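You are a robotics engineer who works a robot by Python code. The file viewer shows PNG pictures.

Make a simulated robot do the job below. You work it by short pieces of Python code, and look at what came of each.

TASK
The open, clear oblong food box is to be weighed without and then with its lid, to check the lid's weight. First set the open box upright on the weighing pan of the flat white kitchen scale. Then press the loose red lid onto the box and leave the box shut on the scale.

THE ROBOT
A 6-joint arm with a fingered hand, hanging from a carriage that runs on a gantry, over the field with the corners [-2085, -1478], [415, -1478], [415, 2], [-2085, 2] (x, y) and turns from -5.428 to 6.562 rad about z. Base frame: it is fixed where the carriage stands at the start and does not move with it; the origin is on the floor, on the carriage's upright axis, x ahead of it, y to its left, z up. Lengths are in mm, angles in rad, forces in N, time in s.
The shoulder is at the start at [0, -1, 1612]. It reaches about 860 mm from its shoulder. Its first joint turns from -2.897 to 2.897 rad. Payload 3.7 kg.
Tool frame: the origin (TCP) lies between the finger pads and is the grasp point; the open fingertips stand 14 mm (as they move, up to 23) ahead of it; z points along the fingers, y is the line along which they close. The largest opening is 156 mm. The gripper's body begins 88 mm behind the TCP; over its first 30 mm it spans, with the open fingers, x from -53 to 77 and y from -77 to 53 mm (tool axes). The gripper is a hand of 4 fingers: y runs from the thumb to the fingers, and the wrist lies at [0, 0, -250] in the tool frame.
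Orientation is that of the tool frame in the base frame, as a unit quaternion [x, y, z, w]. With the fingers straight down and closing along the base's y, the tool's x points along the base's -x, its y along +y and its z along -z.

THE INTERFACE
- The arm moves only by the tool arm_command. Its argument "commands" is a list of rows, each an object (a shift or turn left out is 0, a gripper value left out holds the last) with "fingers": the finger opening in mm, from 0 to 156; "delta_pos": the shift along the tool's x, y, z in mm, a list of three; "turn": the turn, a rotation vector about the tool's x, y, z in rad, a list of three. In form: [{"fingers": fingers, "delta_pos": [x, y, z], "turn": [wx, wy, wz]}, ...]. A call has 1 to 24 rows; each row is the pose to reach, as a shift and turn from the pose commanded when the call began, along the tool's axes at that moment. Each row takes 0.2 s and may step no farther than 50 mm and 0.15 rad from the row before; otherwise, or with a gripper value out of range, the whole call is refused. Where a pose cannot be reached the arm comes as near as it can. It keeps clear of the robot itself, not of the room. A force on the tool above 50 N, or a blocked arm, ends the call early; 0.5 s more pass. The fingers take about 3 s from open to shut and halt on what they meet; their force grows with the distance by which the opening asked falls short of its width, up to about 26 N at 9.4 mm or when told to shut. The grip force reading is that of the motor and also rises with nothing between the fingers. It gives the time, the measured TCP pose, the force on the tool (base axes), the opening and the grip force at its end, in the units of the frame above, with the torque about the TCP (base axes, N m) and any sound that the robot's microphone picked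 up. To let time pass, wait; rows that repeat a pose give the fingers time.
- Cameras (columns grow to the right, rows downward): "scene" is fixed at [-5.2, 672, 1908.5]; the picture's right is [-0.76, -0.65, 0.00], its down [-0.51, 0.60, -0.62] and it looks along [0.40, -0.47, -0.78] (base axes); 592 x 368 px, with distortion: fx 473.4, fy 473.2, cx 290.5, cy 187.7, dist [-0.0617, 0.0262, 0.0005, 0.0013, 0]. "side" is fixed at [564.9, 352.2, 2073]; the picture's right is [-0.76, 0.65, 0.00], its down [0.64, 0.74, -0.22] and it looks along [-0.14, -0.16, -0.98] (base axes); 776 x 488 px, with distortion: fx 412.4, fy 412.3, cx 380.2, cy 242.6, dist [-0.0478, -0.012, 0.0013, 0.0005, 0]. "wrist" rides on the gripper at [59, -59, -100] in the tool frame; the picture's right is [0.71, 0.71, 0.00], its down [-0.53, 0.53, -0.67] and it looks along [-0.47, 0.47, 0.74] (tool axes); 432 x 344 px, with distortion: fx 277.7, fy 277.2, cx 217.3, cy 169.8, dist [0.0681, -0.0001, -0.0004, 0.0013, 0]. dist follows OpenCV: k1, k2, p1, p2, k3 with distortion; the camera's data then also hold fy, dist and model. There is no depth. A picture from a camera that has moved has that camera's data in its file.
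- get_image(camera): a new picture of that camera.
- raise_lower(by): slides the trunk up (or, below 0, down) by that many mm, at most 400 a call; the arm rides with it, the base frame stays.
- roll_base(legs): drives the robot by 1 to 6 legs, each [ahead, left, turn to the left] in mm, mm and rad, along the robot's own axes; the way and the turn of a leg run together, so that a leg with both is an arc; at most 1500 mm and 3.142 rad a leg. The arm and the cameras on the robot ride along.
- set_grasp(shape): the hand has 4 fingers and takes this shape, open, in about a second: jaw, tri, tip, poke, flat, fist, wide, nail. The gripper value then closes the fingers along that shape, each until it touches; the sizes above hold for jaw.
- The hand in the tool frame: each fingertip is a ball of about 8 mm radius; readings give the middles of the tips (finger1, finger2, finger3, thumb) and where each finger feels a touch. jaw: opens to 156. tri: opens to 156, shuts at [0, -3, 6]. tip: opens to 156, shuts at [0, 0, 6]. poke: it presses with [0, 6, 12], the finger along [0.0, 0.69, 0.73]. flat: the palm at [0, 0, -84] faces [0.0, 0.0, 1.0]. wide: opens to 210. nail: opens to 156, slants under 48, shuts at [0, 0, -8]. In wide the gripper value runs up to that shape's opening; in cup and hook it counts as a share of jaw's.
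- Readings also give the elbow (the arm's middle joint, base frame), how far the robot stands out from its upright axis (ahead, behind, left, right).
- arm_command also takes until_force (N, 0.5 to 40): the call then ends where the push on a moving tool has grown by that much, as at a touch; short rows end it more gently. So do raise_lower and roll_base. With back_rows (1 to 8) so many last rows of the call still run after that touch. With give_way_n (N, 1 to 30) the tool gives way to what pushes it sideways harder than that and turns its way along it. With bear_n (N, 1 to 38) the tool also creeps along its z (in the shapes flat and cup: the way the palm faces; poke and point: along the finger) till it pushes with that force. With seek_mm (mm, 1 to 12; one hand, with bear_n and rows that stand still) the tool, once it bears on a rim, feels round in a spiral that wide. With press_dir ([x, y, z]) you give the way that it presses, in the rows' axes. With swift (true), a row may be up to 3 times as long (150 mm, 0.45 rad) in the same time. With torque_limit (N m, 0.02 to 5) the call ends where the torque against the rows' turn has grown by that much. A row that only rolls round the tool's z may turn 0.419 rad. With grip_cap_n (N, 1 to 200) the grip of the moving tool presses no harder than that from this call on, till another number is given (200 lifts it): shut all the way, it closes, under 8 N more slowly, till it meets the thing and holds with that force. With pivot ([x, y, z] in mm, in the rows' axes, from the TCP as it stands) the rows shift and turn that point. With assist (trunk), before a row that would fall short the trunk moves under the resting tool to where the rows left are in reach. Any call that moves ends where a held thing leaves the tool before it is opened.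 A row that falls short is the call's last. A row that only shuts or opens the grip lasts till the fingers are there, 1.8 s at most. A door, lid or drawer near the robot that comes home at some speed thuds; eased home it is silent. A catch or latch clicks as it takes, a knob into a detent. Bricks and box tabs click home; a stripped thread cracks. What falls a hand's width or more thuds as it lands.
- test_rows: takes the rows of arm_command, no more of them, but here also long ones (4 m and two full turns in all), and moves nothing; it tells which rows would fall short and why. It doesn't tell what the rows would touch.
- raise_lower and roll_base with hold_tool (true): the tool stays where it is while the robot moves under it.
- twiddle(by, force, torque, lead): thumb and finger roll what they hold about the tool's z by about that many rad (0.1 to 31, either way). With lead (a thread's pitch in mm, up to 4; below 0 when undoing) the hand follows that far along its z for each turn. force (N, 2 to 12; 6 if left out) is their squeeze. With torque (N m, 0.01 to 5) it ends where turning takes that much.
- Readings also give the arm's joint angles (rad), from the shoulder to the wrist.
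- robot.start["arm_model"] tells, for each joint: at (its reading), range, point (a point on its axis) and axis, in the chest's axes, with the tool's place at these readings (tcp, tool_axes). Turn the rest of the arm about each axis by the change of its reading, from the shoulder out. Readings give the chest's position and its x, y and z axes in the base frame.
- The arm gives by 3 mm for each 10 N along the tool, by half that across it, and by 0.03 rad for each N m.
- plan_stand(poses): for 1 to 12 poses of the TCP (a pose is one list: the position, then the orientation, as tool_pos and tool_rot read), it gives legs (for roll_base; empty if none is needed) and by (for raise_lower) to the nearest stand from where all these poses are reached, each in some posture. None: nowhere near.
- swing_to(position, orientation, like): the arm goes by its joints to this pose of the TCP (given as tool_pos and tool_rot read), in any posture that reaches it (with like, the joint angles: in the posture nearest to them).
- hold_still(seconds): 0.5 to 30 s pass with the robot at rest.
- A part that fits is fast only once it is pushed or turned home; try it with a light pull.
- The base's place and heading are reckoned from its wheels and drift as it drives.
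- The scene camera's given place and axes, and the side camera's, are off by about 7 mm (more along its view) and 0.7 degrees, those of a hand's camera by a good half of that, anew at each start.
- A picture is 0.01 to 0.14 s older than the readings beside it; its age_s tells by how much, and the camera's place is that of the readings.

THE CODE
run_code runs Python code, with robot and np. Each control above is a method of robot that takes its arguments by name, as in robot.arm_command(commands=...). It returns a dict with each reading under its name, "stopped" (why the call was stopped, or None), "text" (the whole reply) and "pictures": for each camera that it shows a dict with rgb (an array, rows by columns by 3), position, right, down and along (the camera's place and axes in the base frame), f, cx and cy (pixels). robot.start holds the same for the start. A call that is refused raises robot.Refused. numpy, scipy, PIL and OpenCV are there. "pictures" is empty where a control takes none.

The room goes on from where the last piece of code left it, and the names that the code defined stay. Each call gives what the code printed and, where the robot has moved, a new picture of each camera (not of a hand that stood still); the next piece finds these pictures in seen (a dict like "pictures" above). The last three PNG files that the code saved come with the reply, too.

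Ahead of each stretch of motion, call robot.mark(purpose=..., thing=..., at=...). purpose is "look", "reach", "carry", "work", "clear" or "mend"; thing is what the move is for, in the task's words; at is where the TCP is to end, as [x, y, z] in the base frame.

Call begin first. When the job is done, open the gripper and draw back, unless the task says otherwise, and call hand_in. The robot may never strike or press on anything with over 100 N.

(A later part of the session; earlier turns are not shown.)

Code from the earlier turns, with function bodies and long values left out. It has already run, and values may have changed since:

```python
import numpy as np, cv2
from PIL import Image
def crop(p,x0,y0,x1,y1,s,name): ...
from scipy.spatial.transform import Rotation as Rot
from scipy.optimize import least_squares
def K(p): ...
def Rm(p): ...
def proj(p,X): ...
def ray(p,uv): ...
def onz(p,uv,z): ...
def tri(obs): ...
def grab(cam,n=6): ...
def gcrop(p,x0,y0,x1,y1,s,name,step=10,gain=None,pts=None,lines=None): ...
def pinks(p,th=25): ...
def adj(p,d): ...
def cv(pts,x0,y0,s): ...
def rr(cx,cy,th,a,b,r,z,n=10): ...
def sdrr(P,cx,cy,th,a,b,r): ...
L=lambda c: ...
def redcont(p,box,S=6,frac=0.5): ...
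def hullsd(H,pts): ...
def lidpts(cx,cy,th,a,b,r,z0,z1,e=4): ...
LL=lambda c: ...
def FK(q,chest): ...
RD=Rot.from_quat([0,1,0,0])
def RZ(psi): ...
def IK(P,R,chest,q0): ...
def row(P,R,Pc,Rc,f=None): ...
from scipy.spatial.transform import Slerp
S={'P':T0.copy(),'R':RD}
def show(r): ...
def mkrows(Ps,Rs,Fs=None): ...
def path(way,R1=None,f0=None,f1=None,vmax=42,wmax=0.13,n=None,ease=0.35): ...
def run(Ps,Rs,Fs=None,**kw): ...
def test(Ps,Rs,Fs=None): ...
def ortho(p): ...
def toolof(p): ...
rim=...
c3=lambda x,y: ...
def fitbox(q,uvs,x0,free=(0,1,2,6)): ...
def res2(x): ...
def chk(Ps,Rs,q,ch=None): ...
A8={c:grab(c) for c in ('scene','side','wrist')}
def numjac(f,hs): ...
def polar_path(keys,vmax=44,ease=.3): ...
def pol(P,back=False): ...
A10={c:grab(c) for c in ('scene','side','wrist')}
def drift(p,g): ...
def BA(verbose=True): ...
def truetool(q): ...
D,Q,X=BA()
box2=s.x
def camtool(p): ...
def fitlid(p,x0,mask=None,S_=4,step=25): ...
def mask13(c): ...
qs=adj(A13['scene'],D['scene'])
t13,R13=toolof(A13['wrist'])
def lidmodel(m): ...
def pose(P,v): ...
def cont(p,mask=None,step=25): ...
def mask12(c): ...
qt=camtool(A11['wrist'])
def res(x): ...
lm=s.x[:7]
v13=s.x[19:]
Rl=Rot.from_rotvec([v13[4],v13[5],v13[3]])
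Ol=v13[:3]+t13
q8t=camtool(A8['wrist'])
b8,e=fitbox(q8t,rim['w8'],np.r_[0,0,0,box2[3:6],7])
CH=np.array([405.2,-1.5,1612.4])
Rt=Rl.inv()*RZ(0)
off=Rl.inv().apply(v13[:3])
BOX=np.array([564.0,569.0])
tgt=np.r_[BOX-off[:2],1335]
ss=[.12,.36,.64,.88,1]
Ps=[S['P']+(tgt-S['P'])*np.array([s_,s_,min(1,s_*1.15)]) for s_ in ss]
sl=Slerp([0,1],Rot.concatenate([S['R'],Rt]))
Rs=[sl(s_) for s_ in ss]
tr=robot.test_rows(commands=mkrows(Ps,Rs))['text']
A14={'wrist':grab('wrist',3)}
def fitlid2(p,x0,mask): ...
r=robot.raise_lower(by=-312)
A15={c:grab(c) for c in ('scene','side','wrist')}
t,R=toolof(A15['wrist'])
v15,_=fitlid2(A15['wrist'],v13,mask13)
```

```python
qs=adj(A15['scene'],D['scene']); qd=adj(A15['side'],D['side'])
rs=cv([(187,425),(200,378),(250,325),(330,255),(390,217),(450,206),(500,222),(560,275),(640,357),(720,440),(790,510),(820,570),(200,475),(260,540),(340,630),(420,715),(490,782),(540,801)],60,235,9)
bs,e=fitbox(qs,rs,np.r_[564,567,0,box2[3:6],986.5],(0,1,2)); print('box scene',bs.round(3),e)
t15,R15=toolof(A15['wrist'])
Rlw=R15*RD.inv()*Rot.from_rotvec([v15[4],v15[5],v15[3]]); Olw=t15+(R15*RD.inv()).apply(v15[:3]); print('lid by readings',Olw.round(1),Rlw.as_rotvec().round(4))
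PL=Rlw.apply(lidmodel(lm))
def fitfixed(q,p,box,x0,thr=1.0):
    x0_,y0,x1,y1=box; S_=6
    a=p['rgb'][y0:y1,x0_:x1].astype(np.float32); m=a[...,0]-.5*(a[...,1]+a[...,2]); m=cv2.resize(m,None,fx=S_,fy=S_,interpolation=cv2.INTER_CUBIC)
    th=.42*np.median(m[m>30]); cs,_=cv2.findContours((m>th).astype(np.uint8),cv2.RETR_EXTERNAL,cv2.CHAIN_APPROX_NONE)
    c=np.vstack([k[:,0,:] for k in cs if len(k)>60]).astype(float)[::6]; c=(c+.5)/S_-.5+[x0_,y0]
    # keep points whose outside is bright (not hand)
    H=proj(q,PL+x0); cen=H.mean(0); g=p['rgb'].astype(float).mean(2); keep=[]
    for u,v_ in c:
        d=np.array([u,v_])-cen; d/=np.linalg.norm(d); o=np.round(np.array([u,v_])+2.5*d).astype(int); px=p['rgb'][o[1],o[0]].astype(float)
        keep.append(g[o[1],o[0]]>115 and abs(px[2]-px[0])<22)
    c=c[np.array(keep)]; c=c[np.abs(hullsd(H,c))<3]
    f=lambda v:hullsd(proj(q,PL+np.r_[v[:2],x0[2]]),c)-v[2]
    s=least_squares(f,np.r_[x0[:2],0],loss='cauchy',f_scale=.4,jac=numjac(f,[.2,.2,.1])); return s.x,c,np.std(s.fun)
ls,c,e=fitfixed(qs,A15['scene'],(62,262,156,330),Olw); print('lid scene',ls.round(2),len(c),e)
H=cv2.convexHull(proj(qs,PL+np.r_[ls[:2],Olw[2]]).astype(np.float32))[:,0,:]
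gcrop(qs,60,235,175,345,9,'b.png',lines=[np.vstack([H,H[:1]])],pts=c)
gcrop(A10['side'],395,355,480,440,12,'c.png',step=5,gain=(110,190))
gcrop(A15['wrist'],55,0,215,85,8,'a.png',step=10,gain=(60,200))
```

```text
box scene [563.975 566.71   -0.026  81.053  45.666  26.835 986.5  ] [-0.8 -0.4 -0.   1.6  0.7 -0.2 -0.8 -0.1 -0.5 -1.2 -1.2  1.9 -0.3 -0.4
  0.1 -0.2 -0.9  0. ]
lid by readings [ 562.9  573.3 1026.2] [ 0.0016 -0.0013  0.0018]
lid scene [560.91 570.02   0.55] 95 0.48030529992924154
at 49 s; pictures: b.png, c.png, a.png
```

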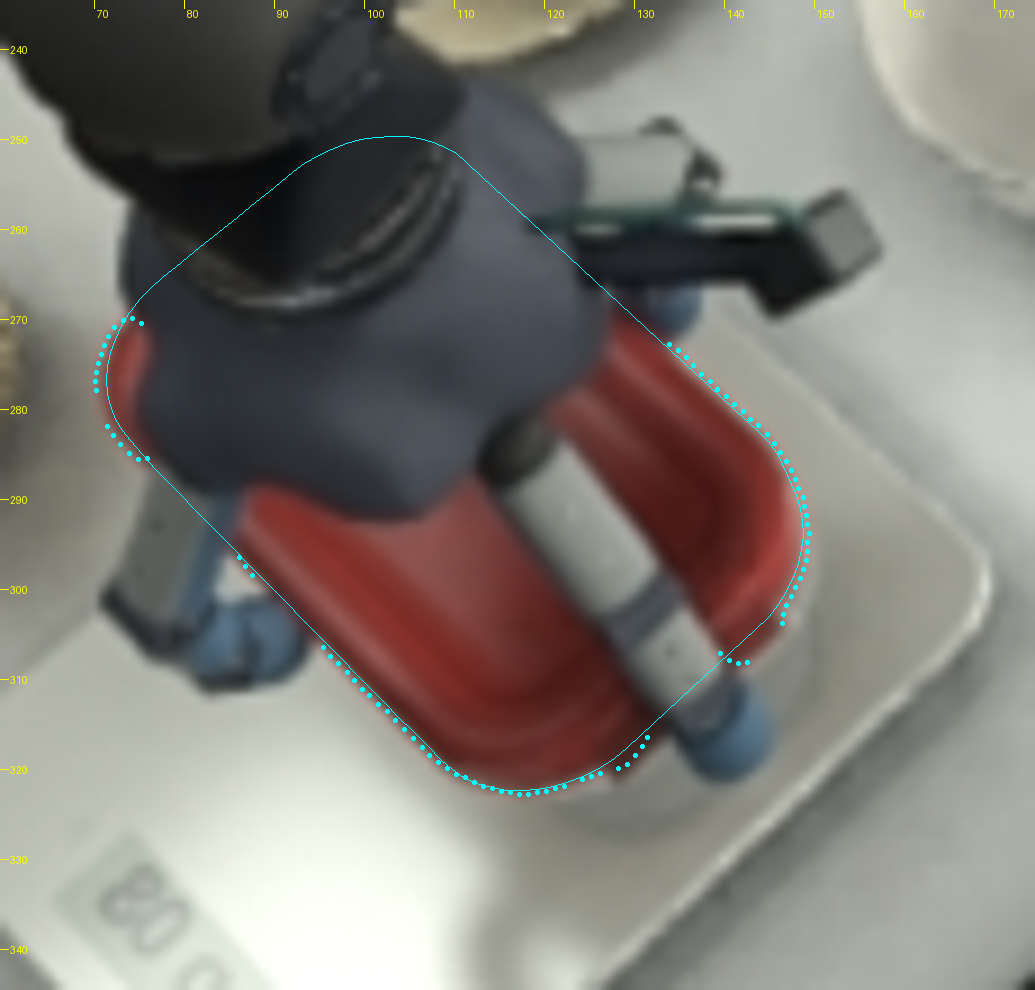

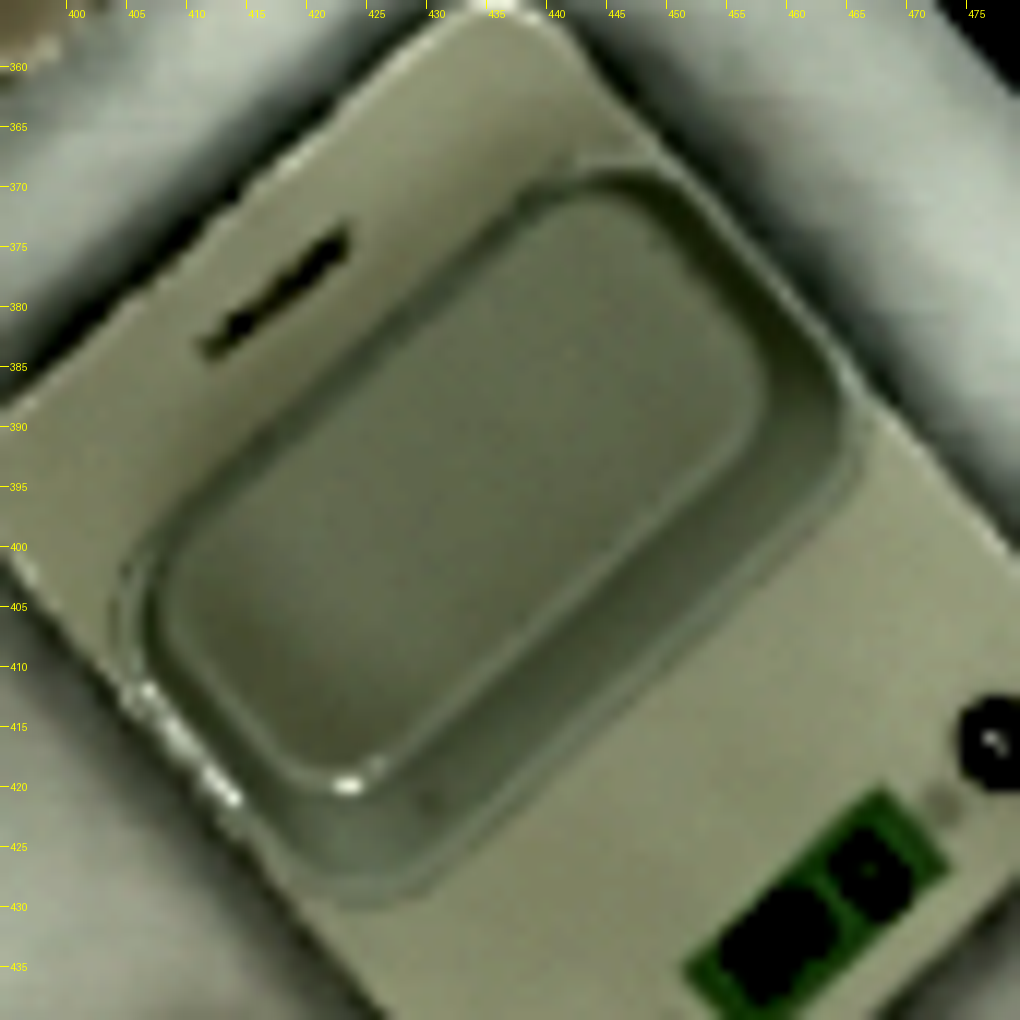

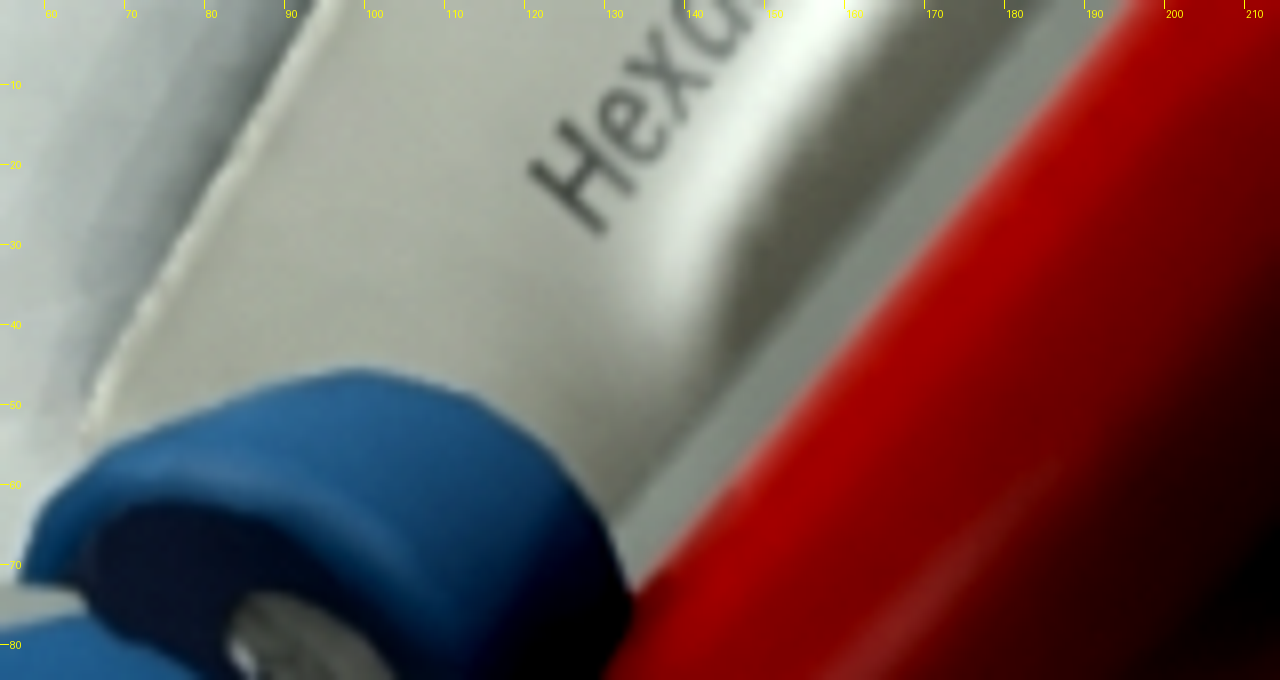

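```python
rd=cv([(110,620),(125,560),(180,495),(350,340),(520,180),(590,158),(650,160),(855,395),(866,450),(845,500),(700,640),(560,770),(440,885),(370,912),(310,900),(220,820),(125,705)],395,355,12)
bd,e=fitbox(qd,rd,np.r_[564,567,0,box2[3:6],986.5],(0,1,2)); print('box side',bd.round(3),e)
ld,c,e=fitfixed(qd,A15['side'],(398,380,470,445),Olw); print('lid side',ld.round(2),len(c),e)
qa=adj(A8['wrist'],D['wrist']); qb=adj(A15['wrist'],D['wrist'])
def rect(q,z,x0,x1,y0,y1,s=8):
    xs=np.arange(x0,x1,1/s); ys=np.arange(y0,y1,1/s); XX,YY=np.meshgrid(xs,ys)
    uv=proj(q,np.c_[XX.ravel(),YY.ravel(),np.full(XX.size,z)]).astype(np.float32)
    return cv2.remap(q['rgb'],uv[:,0].reshape(XX.shape),uv[:,1].reshape(XX.shape),cv2.INTER_CUBIC)
ia=rect(qa,928.6,545,605,485,530); ib=rect(qb,928.6,545,605,485,530)
Image.fromarray(np.hstack([ia,ib])).save('a.png')
def hp(i):
    g=np.log(i.astype(np.float32).mean(2)+5); return g-cv2.GaussianBlur(g,(0,0),12)
ga,gb=hp(ia),hp(ib)
# template: 'Hex' from the earlier view
ya,yb,xa,xb=int((503-485)*8),int((517-485)*8),int((570-545)*8),int((589-545)*8)
m=cv2.matchTemplate(gb,ga[ya:yb,xa:xb],cv2.TM_CCOEFF_NORMED); _,mx,_,loc=cv2.minMaxLoc(m); sh=np.array([loc[0]-xa,loc[1]-ya])/8; print('text shift',sh,mx)
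b8w,_=fitbox(qa,rim['w8'],np.r_[564,569,0,box2[3:6],986.5]); print('box w8 by readings',b8w.round(3))
print('near rim now',[np.round(onz(qb,uv,b8w[6]),1) for uv in cv([(1040,0),(830,250),(620,505)],55,0,8)],'expected y',b8w[1]-b8w[4])
print('near rim w8',[np.round(onz(qa,uv,b8w[6]),1) for uv in rim['w8'][:4]])
```

```text
box side [564.651 565.737  -0.003  81.053  45.666  26.835 986.5  ] [-1.   0.   1.2  1.3  2.1 -1.1 -1.  -1.5  0.5  0.3  0.2  0.2  0.8 -0.1
 -0.9 -0.2  0. ]
lid side [560.69 570.75   0.45] 56 0.38271582855413777
text shift [-19.75 -18.  ] 1.0
box w8 by readings [564.312 568.46   -0.001  81.053  45.666  26.835 986.73 ]
near rim now [array([526.4, 524.3, 986.7]), array([543.8, 524. , 986.7]), array([565.3, 523.9, 986.7])] expected y 522.793688064574
near rim w8 [array([514.1, 523.1, 986.7]), array([529.8, 522.8, 986.7]), array([554.7, 522.9, 986.7]), array([587.2, 523.1, 986.7])]
at 49 s; pictures: a.png
```

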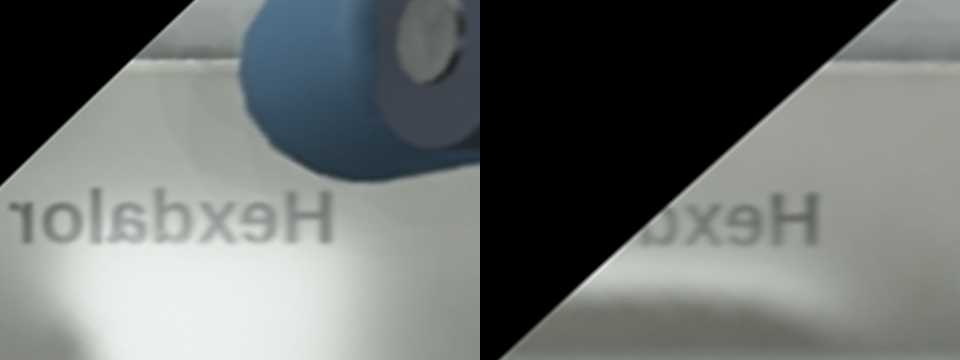

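```python
S['P']=np.array([554.2,575.4,1024.0]); S['R']=Rt
P1=S['P']+[2.7,-3.9,-9]
Ps=[S['P']+[1.5,-2.2,-3],S['P']+[2.7,-3.9,-7],P1]
tr=robot.test_rows(commands=mkrows(Ps+[P1+[0,0,-30]],[Rt]*4))['text']; print(tr)
r=run(Ps,[Rt]*3)
A16={c:grab(c) for c in ('scene','side','wrist')}
def lidworld(A):
    t,R=toolof(A['wrist']); v,_=fitlid2(A['wrist'],v15,mask13); print('in hand',v.round(3),'tool',t.round(1))
    Rw=R*RD.inv()*Rot.from_rotvec([v[4],v[5],v[3]]); O=t+(R*RD.inv()).apply(v[:3]); print('lid by readings',O.round(1),Rw.as_rotvec().round(4)); return O,Rw
Olw,Rlw=lidworld(A16); PL=Rlw.apply(lidmodel(lm))
print('scene',fitfixed(qs,A16['scene'],(62,262,156,330),Olw)[0].round(2),'box',bs[:2].round(2))
print('side',fitfixed(qd,A16['side'],(398,380,470,445),Olw)[0].round(2),'box',bd[:2].round(2))
qb=adj(A16['wrist'],D['wrist']); ib=rect(qb,928.6,545,605,485,530)
Image.fromarray(np.vstack([ia,ib])).resize((960,1440)).save('a.png')
gcrop(A16['wrist'],55,0,215,85,8,'b.png',step=10,gain=(60,200))
```

```text
every row is in reach
fingertips at the last pose, as now bent (base frame): [[468.0, 571.0, 965.0], [557.0, 624.0, 978.0], [654.0, 573.0, 997.0], [558.0, 516.0, 977.0]]
time: 50.4
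tool_pos: [556.4, 571.8, 1014.0]
tool_rot: [-0.002, 0.997, 0.006, 0.076]
wrist_force: [0.8, 0.4, -0.8]
wrist_torque: [-0.01, 0.0, -0.02]
opening: 90.8
grasp_force: 11.8
shape: tip
fingertips: [[89.4, 0.0, 4.9], [-0.2, 52.4, 6.2], [-98.9, 0.1, 1.2], [0.0, -55.7, 5.9]]
touch: [-, [-0.3, 47.3, 6.0], -, [-0.1, -50.4, 6.4]]
joint angles: [-1.309, 1.173, 0.0, 0.766, -0.436, -1.92, 0.155]
elbow: [481.6, 314.6, 1202.0]
joints allow a turn about the tool's z of: [2.793, -3.142]
trunk travel left (down, up): [-367.0, 312.0]
robot x, y, heading: [403.5, -4.8, 0.013]
stands out: [290.0, 94.0, 652.0, 94.0]
chest position: [406.3, -0.6, 1300.9]
chest axes: [[0.9999, 0.0121, 0.0], [-0.0121, 0.9999, 0.0], [0.0, 0.0, 1.0]]
in hand [ 8.503 -2.606  0.335 -0.004 -0.011  0.148] tool [ 557.7  571.2 1015.4]
lid by readings [ 566.1  568.6 1017. ] [-0.0011 -0.0051  0.0027]
scene [563.51 566.78   0.59] box [563.98 566.71]
side [562.9  567.29   0.61] box [564.65 565.74]
at 50 s; pictures: scene, wrist, side, a.png, b.png
```

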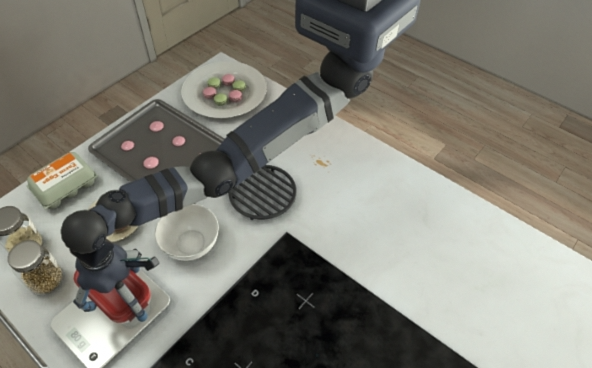

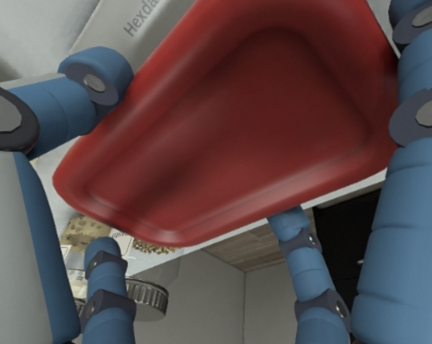

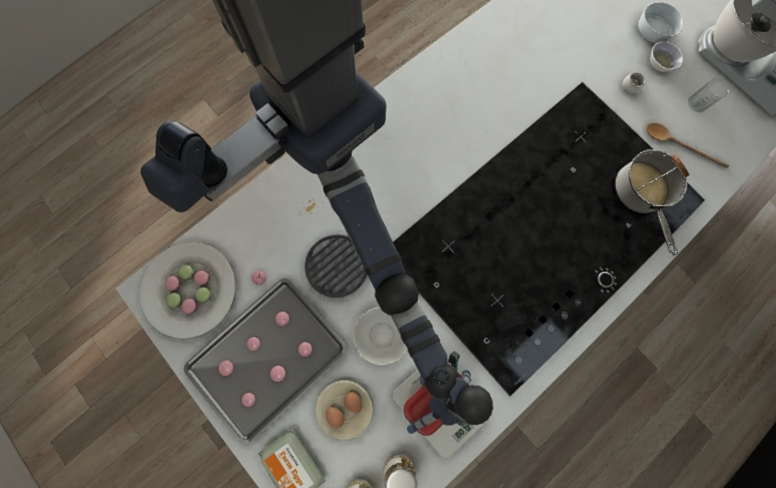

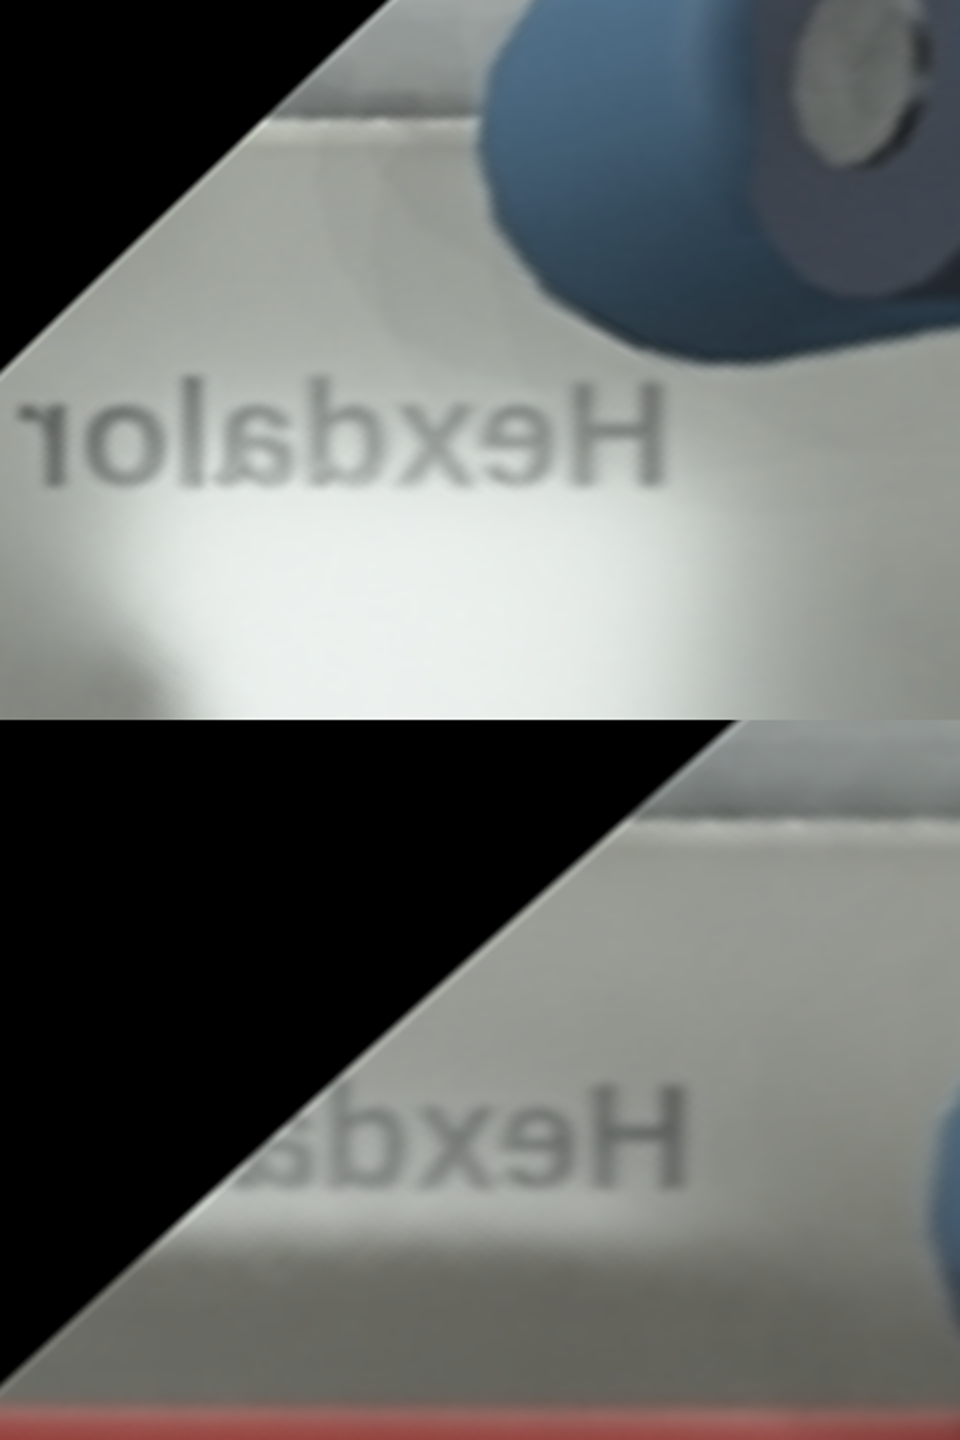

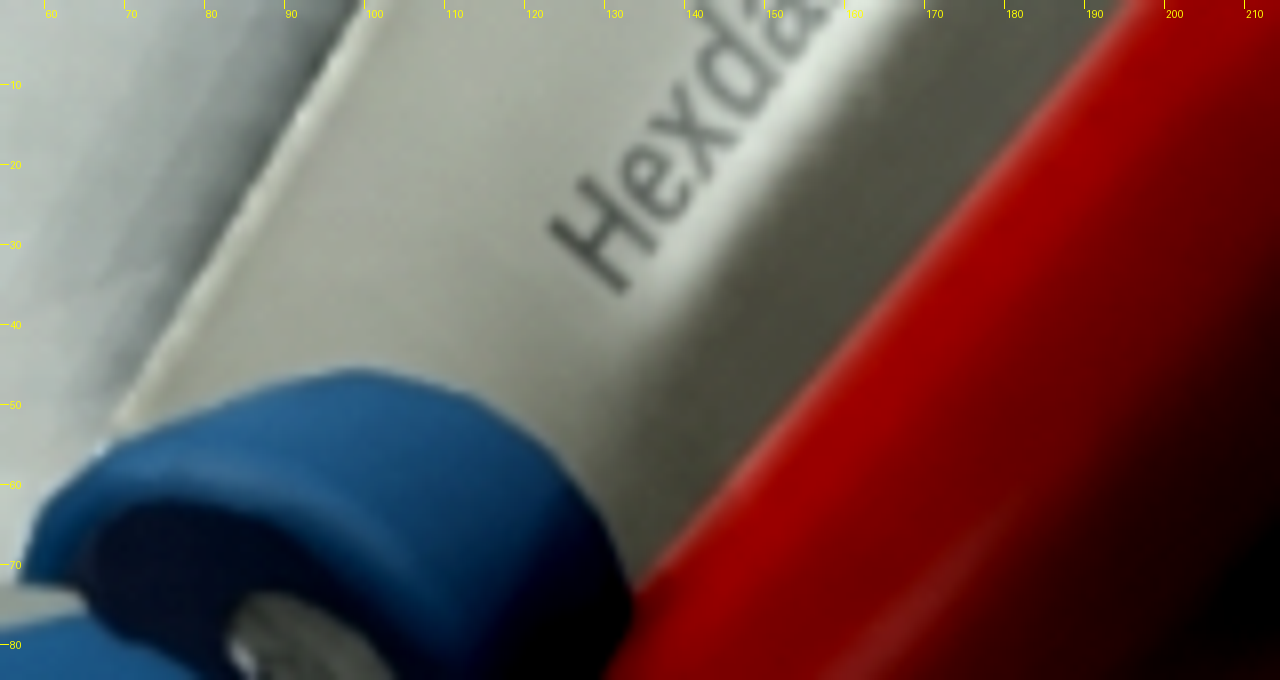

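```python
dz=np.arange(2,31,2.0)
Ps=[S['P']+[0.3,-0.7,-d] for d in dz]
r=run(Ps,[Rt]*len(Ps),until_force=4)
A17={c:grab(c) for c in ('scene','side','wrist')}
Olw,Rlw=lidworld(A17); PL=Rlw.apply(lidmodel(lm))
print('scene',fitfixed(qs,A17['scene'],(62,262,156,335),Olw)[0].round(2),'box',bs[:2].round(2))
print('side',fitfixed(qd,A17['side'],(398,380,470,445),Olw)[0].round(2),'box',bd[:2].round(2))
gcrop(A17['scene'],60,245,175,355,9,'b.png')
gcrop(A17['wrist'],0,0,432,344,3,'a.png',step=20)
```

```text
time: 52.5
tool_pos: [556.3, 570.8, 1001.6]
tool_rot: [-0.002, 0.997, 0.006, 0.076]
wrist_force: [-2.0, -0.3, 1.2]
wrist_torque: [-0.03, -0.01, 0.02]
opening: 91.4
grasp_force: 11.6
shape: tip
fingertips: [[89.4, 0.0, 4.9], [-0.2, 52.4, 6.2], [-98.9, 0.1, 1.2], [0.0, -55.7, 5.9]]
touch: [-, [0.3, 46.6, 5.6], -, [0.3, -51.4, 5.9]]
joint angles: [-1.304, 1.161, 0.0, 0.749, -0.475, -1.894, 0.188]
elbow: [487.3, 310.0, 1199.3]
joints allow a turn about the tool's z of: [2.793, -3.142]
trunk travel left (down, up): [-367.0, 312.0]
robot x, y, heading: [403.5, -4.8, 0.013]
stands out: [290.0, 94.0, 652.0, 94.0]
chest position: [406.3, -0.6, 1300.8]
chest axes: [[0.9999, 0.0121, 0.0], [-0.0121, 0.9999, 0.0], [0.0, 0.0, 1.0]]
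stopped in row 8: the force on the tool changed by as much as was asked; the commanded pose now lies on the row's line, as far along as the tool got
in hand [ 8.189 -2.923  0.389  0.003 -0.004  0.148] tool [ 558.   571.4 1004.7]
lid by readings [ 566.   568.5 1006.3] [ 0.0057 -0.0057  0.0108]
scene [563.03 565.98   0.56] box [563.98 566.71]
side [563.36 566.     0.55] box [564.65 565.74]
at 52 s; pictures: scene, wrist, side, b.png, a.png
```

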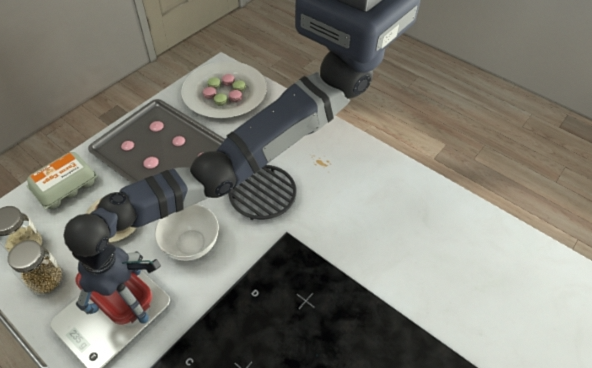

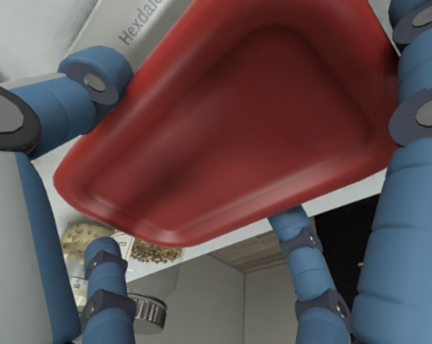

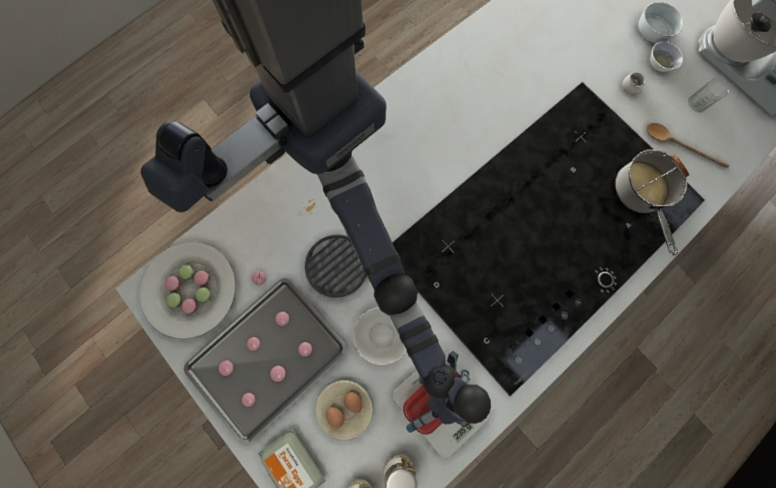

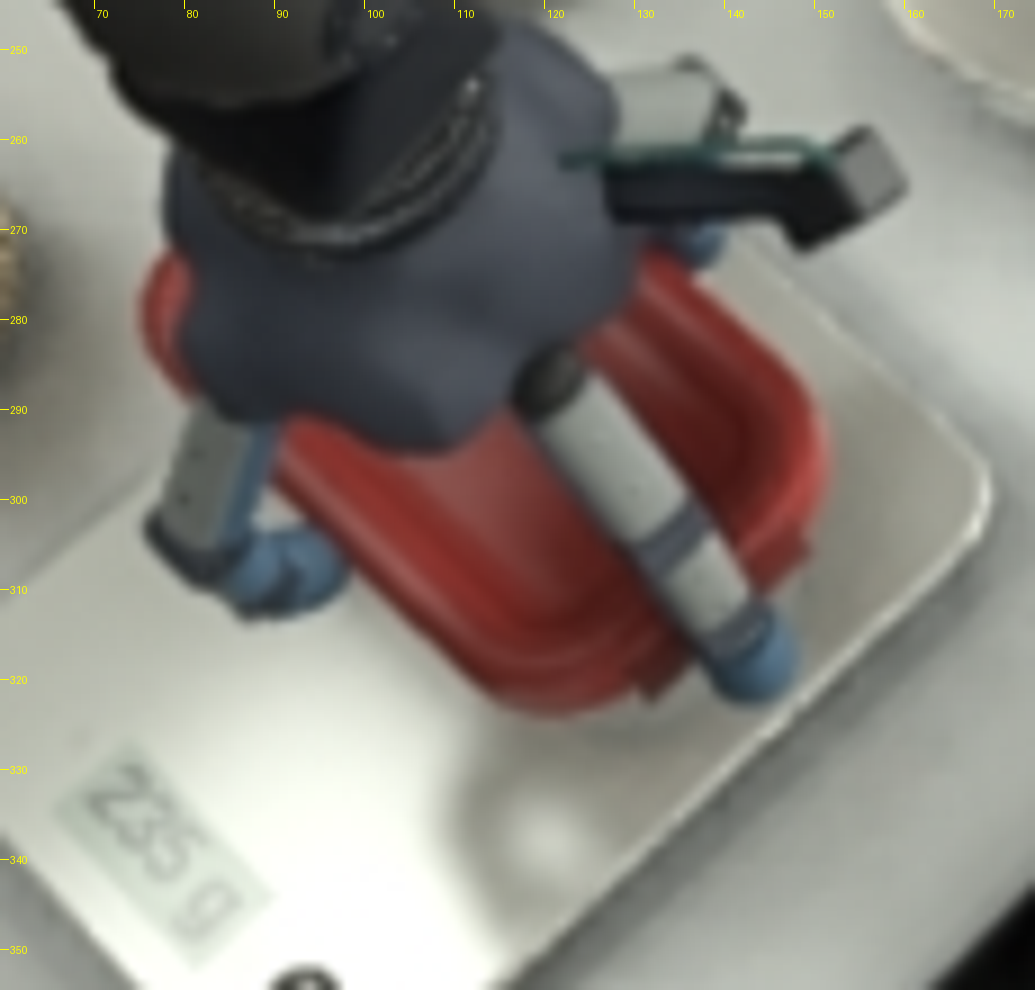

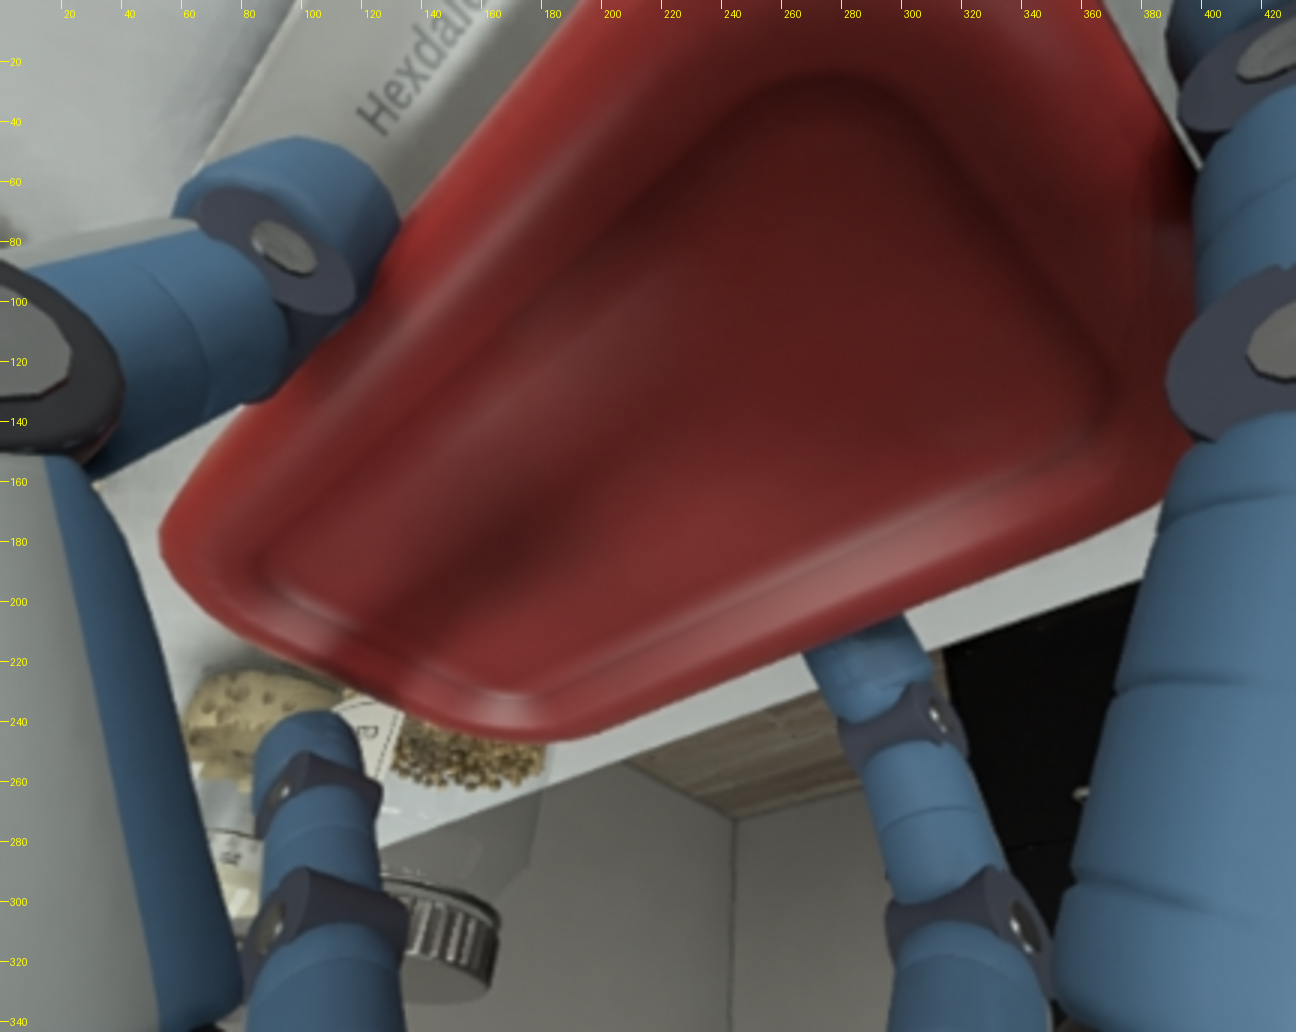

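```python
S['P']=np.array([557.0,571.0,1003.2]); S['R']=Rt
P0_=S['P'].copy(); Pc=np.array([565.2,568.4,1029.0])
sl=Slerp([0,1],Rot.concatenate([Rt,RZ(0.002)]))
Ps=[P0_,P0_+[0.5,0,7],P0_+[3,-0.7,17],P0_+[6.5,-2,24],Pc,Pc,Pc+[0,0,-1],Pc+[0,0,-2],Pc+[0,0,-3],Pc+[0,0,-4]]
Rs=[Rt,sl(.15),sl(.5),sl(.85)]+[sl(1)]*6
Fs=[110,110,110,104,90,78,66,54,42,32]
tr=robot.test_rows(commands=mkrows(Ps,Rs,Fs))['text']; print(tr)
assert 'every row' in tr
robot.mark(purpose='reach',thing='the loose red lid',at=[565.2,568.4,1019])
r=run(Ps,Rs,Fs)
A18={c:grab(c) for c in ('scene','side','wrist')}
gcrop(A18['scene'],60,245,175,355,9,'b.png')
gcrop(A18['wrist'],0,0,432,344,3,'a.png',step=20)
```

```text
every row is in reach
fingertips at the last pose, as now bent (base frame): [[475.0, 568.0, 1019.0], [565.0, 620.0, 1018.0], [664.0, 569.0, 1023.0], [565.0, 512.0, 1018.0]]
time: 56.7
tool_pos: [564.1, 568.2, 1025.3]
tool_rot: [-0.003, 1.0, 0.002, 0.0]
wrist_force: [0.0, -0.6, -0.6]
wrist_torque: [0.01, 0.03, 0.0]
opening: 39.9
grasp_force: 1.1
shape: tip
fingertips: [[109.5, 0.2, -6.7], [0.6, 23.5, 4.7], [-111.8, -0.1, -10.0], [0.2, -26.1, 4.8]]
joint angles: [-1.283, 1.203, 0.0, 0.742, 0.007, -1.939, -0.286]
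elbow: [496.4, 314.8, 1209.8]
joints allow a turn about the tool's z of: [3.316, -2.618]
trunk travel left (down, up): [-367.0, 312.0]
robot x, y, heading: [403.5, -4.8, 0.013]
stands out: [291.0, 94.0, 633.0, 94.0]
chest position: [406.3, -0.6, 1300.9]
chest axes: [[0.9999, 0.0121, 0.0], [-0.0121, 0.9999, 0.0], [0.0, 0.0, 1.0]]
at 57 s; pictures: scene, wrist, side, b.png, a.png
```

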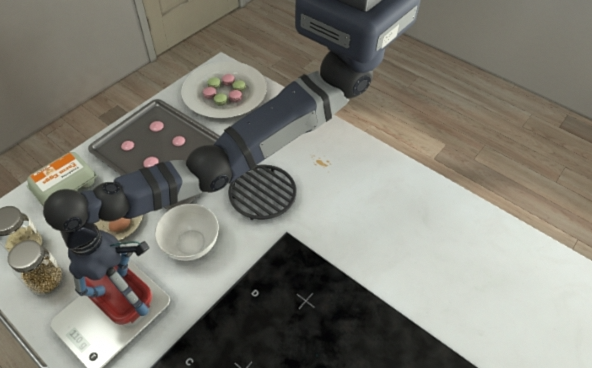

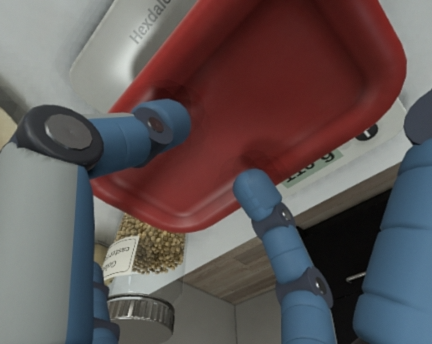

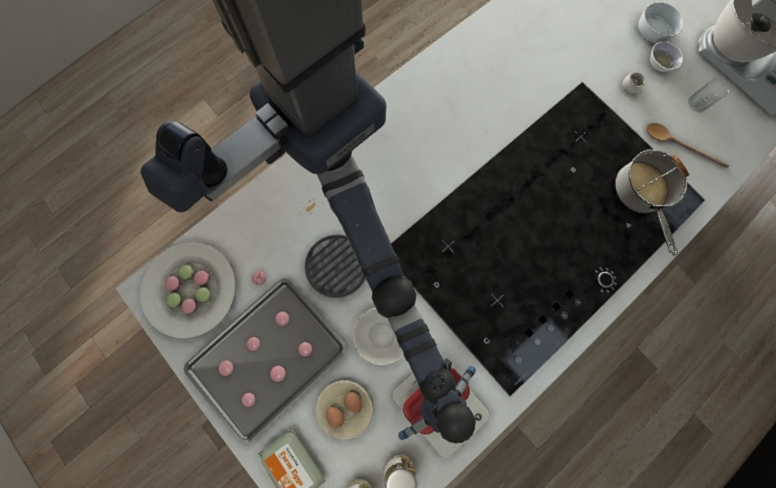

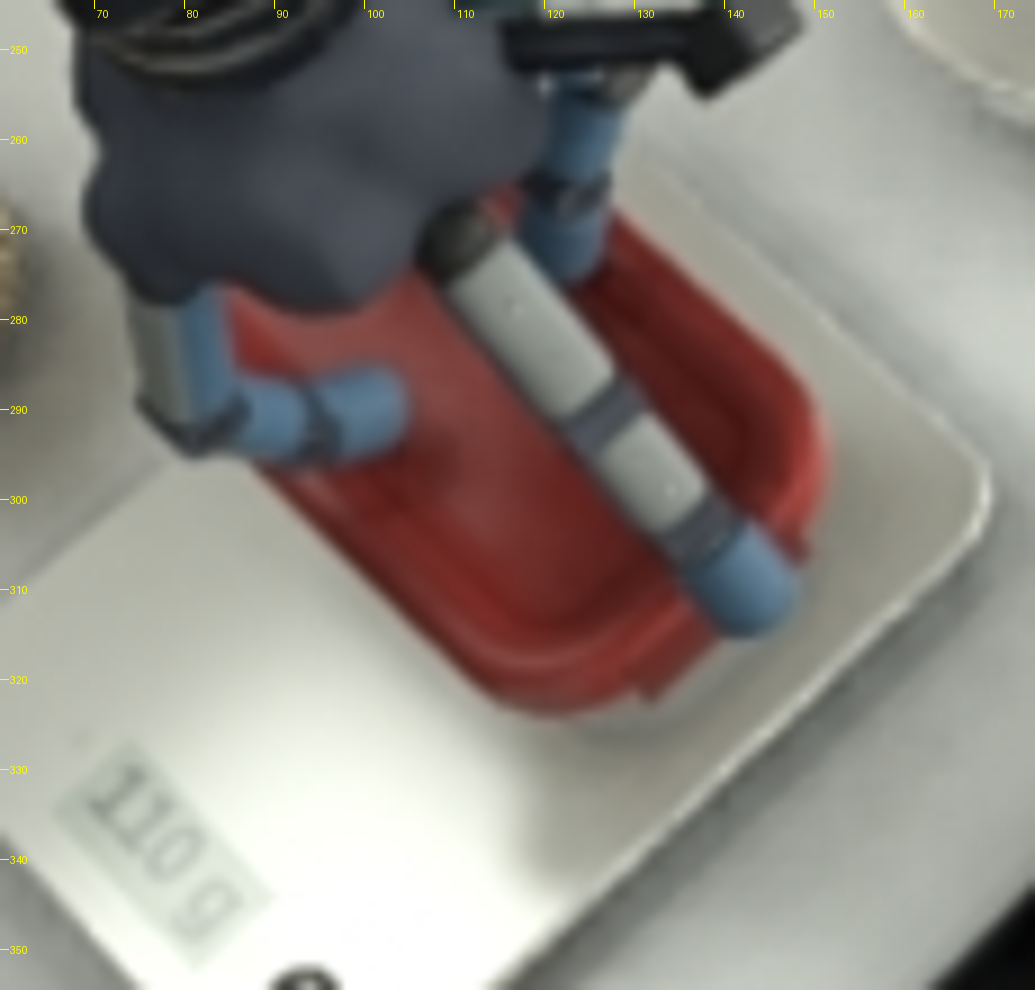

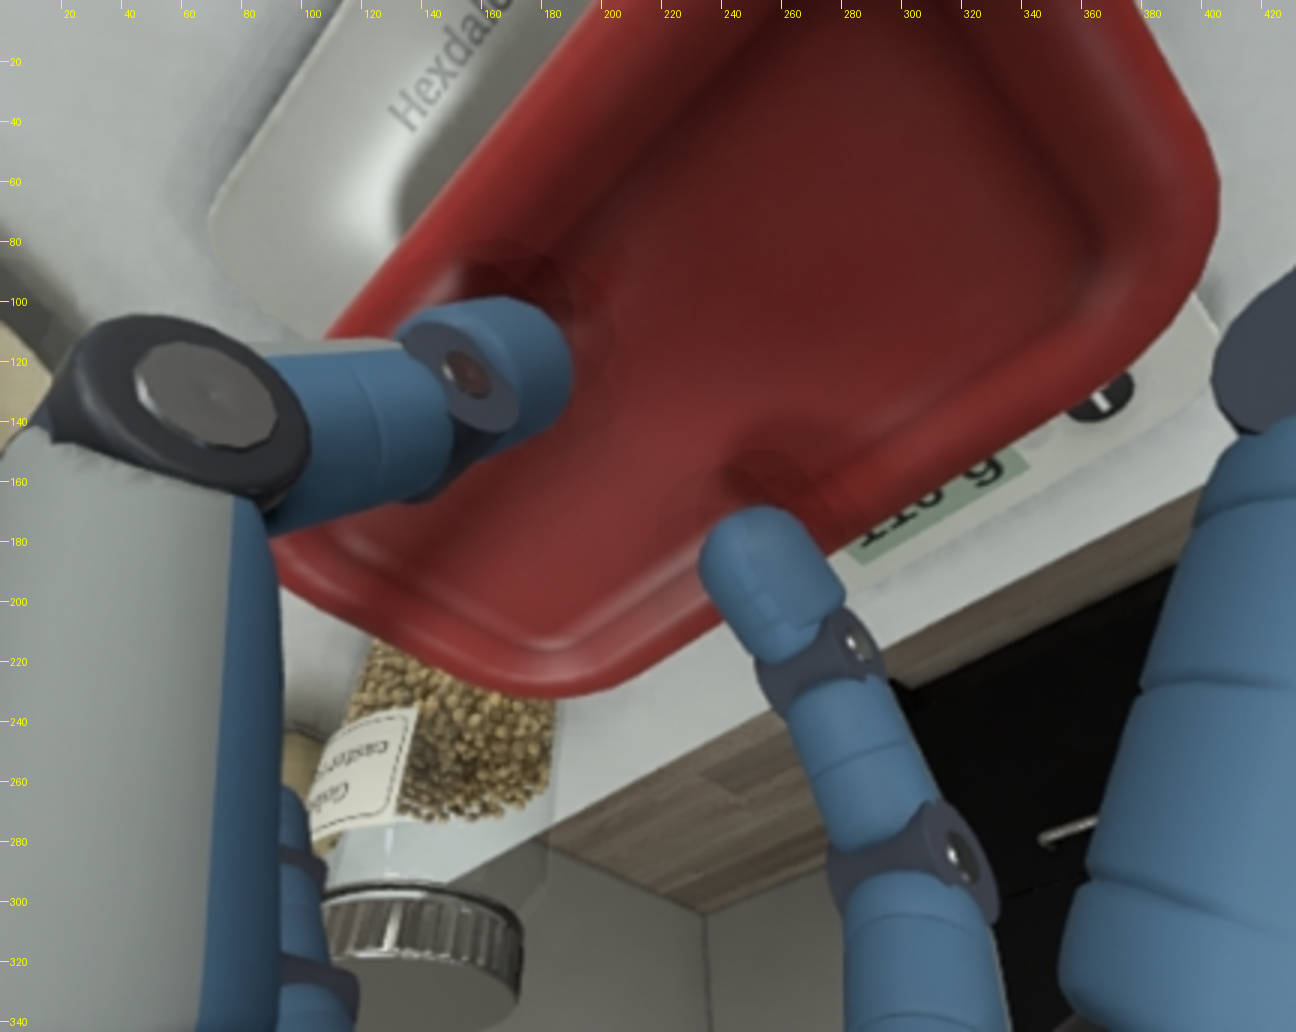

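```python
def mask18(c):
    u,v_=c[:,0],c[:,1]
    return ~(((u<200)&(v_>92)&(v_<196)&~((v_<110)&(u<128)))|((u>228)&(u<286)&(v_>160)&(v_<212))|(u<97))
def lidw(A,x0,mask):
    t,R=toolof(A['wrist']); v,sd=fitlid2(A['wrist'],x0,mask); print('in hand',v.round(3),round(sd,2),'tool',t.round(1))
    Rw=R*RD.inv()*Rot.from_rotvec([v[4],v[5],v[3]]); O=t+(R*RD.inv()).apply(v[:3]); print('lid by readings',O.round(1),Rw.as_rotvec().round(4)); return O,Rw,v
O18,Rw18,v18=lidw(A18,[0,0,-20,0,0,0],mask18)
robot.mark(purpose='work',thing='the loose red lid',at=[565.2,568.4,1008])
dz=np.r_[3,6,np.arange(7.5,37,1.5)]
Ps=[S['P']+[0,0,-d] for d in dz]
r=run(Ps,[S['R']]*len(Ps),until_force=30)
A19={c:grab(c,3) for c in ('scene','side','wrist')}
gcrop(A19['scene'],60,245,175,355,9,'b.png')
gcrop(A19['wrist'],0,0,432,344,3,'a.png',step=20)
```

```text
in hand [ -0.101   0.832 -20.954   0.004  -0.004  -0.002] 10.1 tool [ 565.7  567.7 1026.9]
lid by readings [ 565.5  568.6 1005.9] [ 0.0005 -0.0014  0.0108]
time: 60.1
tool_pos: [565.5, 568.3, 1017.4]
tool_rot: [-0.003, 1.0, 0.001, -0.001]
wrist_force: [0.2, -0.2, 5.1]
wrist_torque: [-0.01, 0.01, 0.0]
opening: 30.8
grasp_force: 0.0
shape: tip
fingertips: [[107.4, 0.0, -5.1], [0.3, 26.8, 6.7], [-114.7, 0.1, -11.3], [0.0, -24.9, 6.8]]
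touch: [-, [0.9, 24.8, 15.9], -, [-0.7, -26.9, 16.3]]
joint angles: [-1.283, 1.199, 0.0, 0.723, 0.003, -1.922, -0.283]
elbow: [493.7, 317.1, 1210.6]
joints allow a turn about the tool's z of: [3.316, -2.618]
trunk travel left (down, up): [-367.0, 312.0]
robot x, y, heading: [403.6, -4.7, 0.013]
stands out: [293.0, 94.0, 633.0, 94.0]
chest position: [406.4, -0.4, 1300.5]
chest axes: [[0.9999, 0.0121, 0.0], [-0.0121, 0.9999, 0.0002], [0.0, -0.0002, 1.0]]
stopped in row 14: the force on the tool changed by as much as was asked; the commanded pose now lies on the row's line, as far along as the tool got
at 60 s; pictures: scene, wrist, side, b.png, a.png
```

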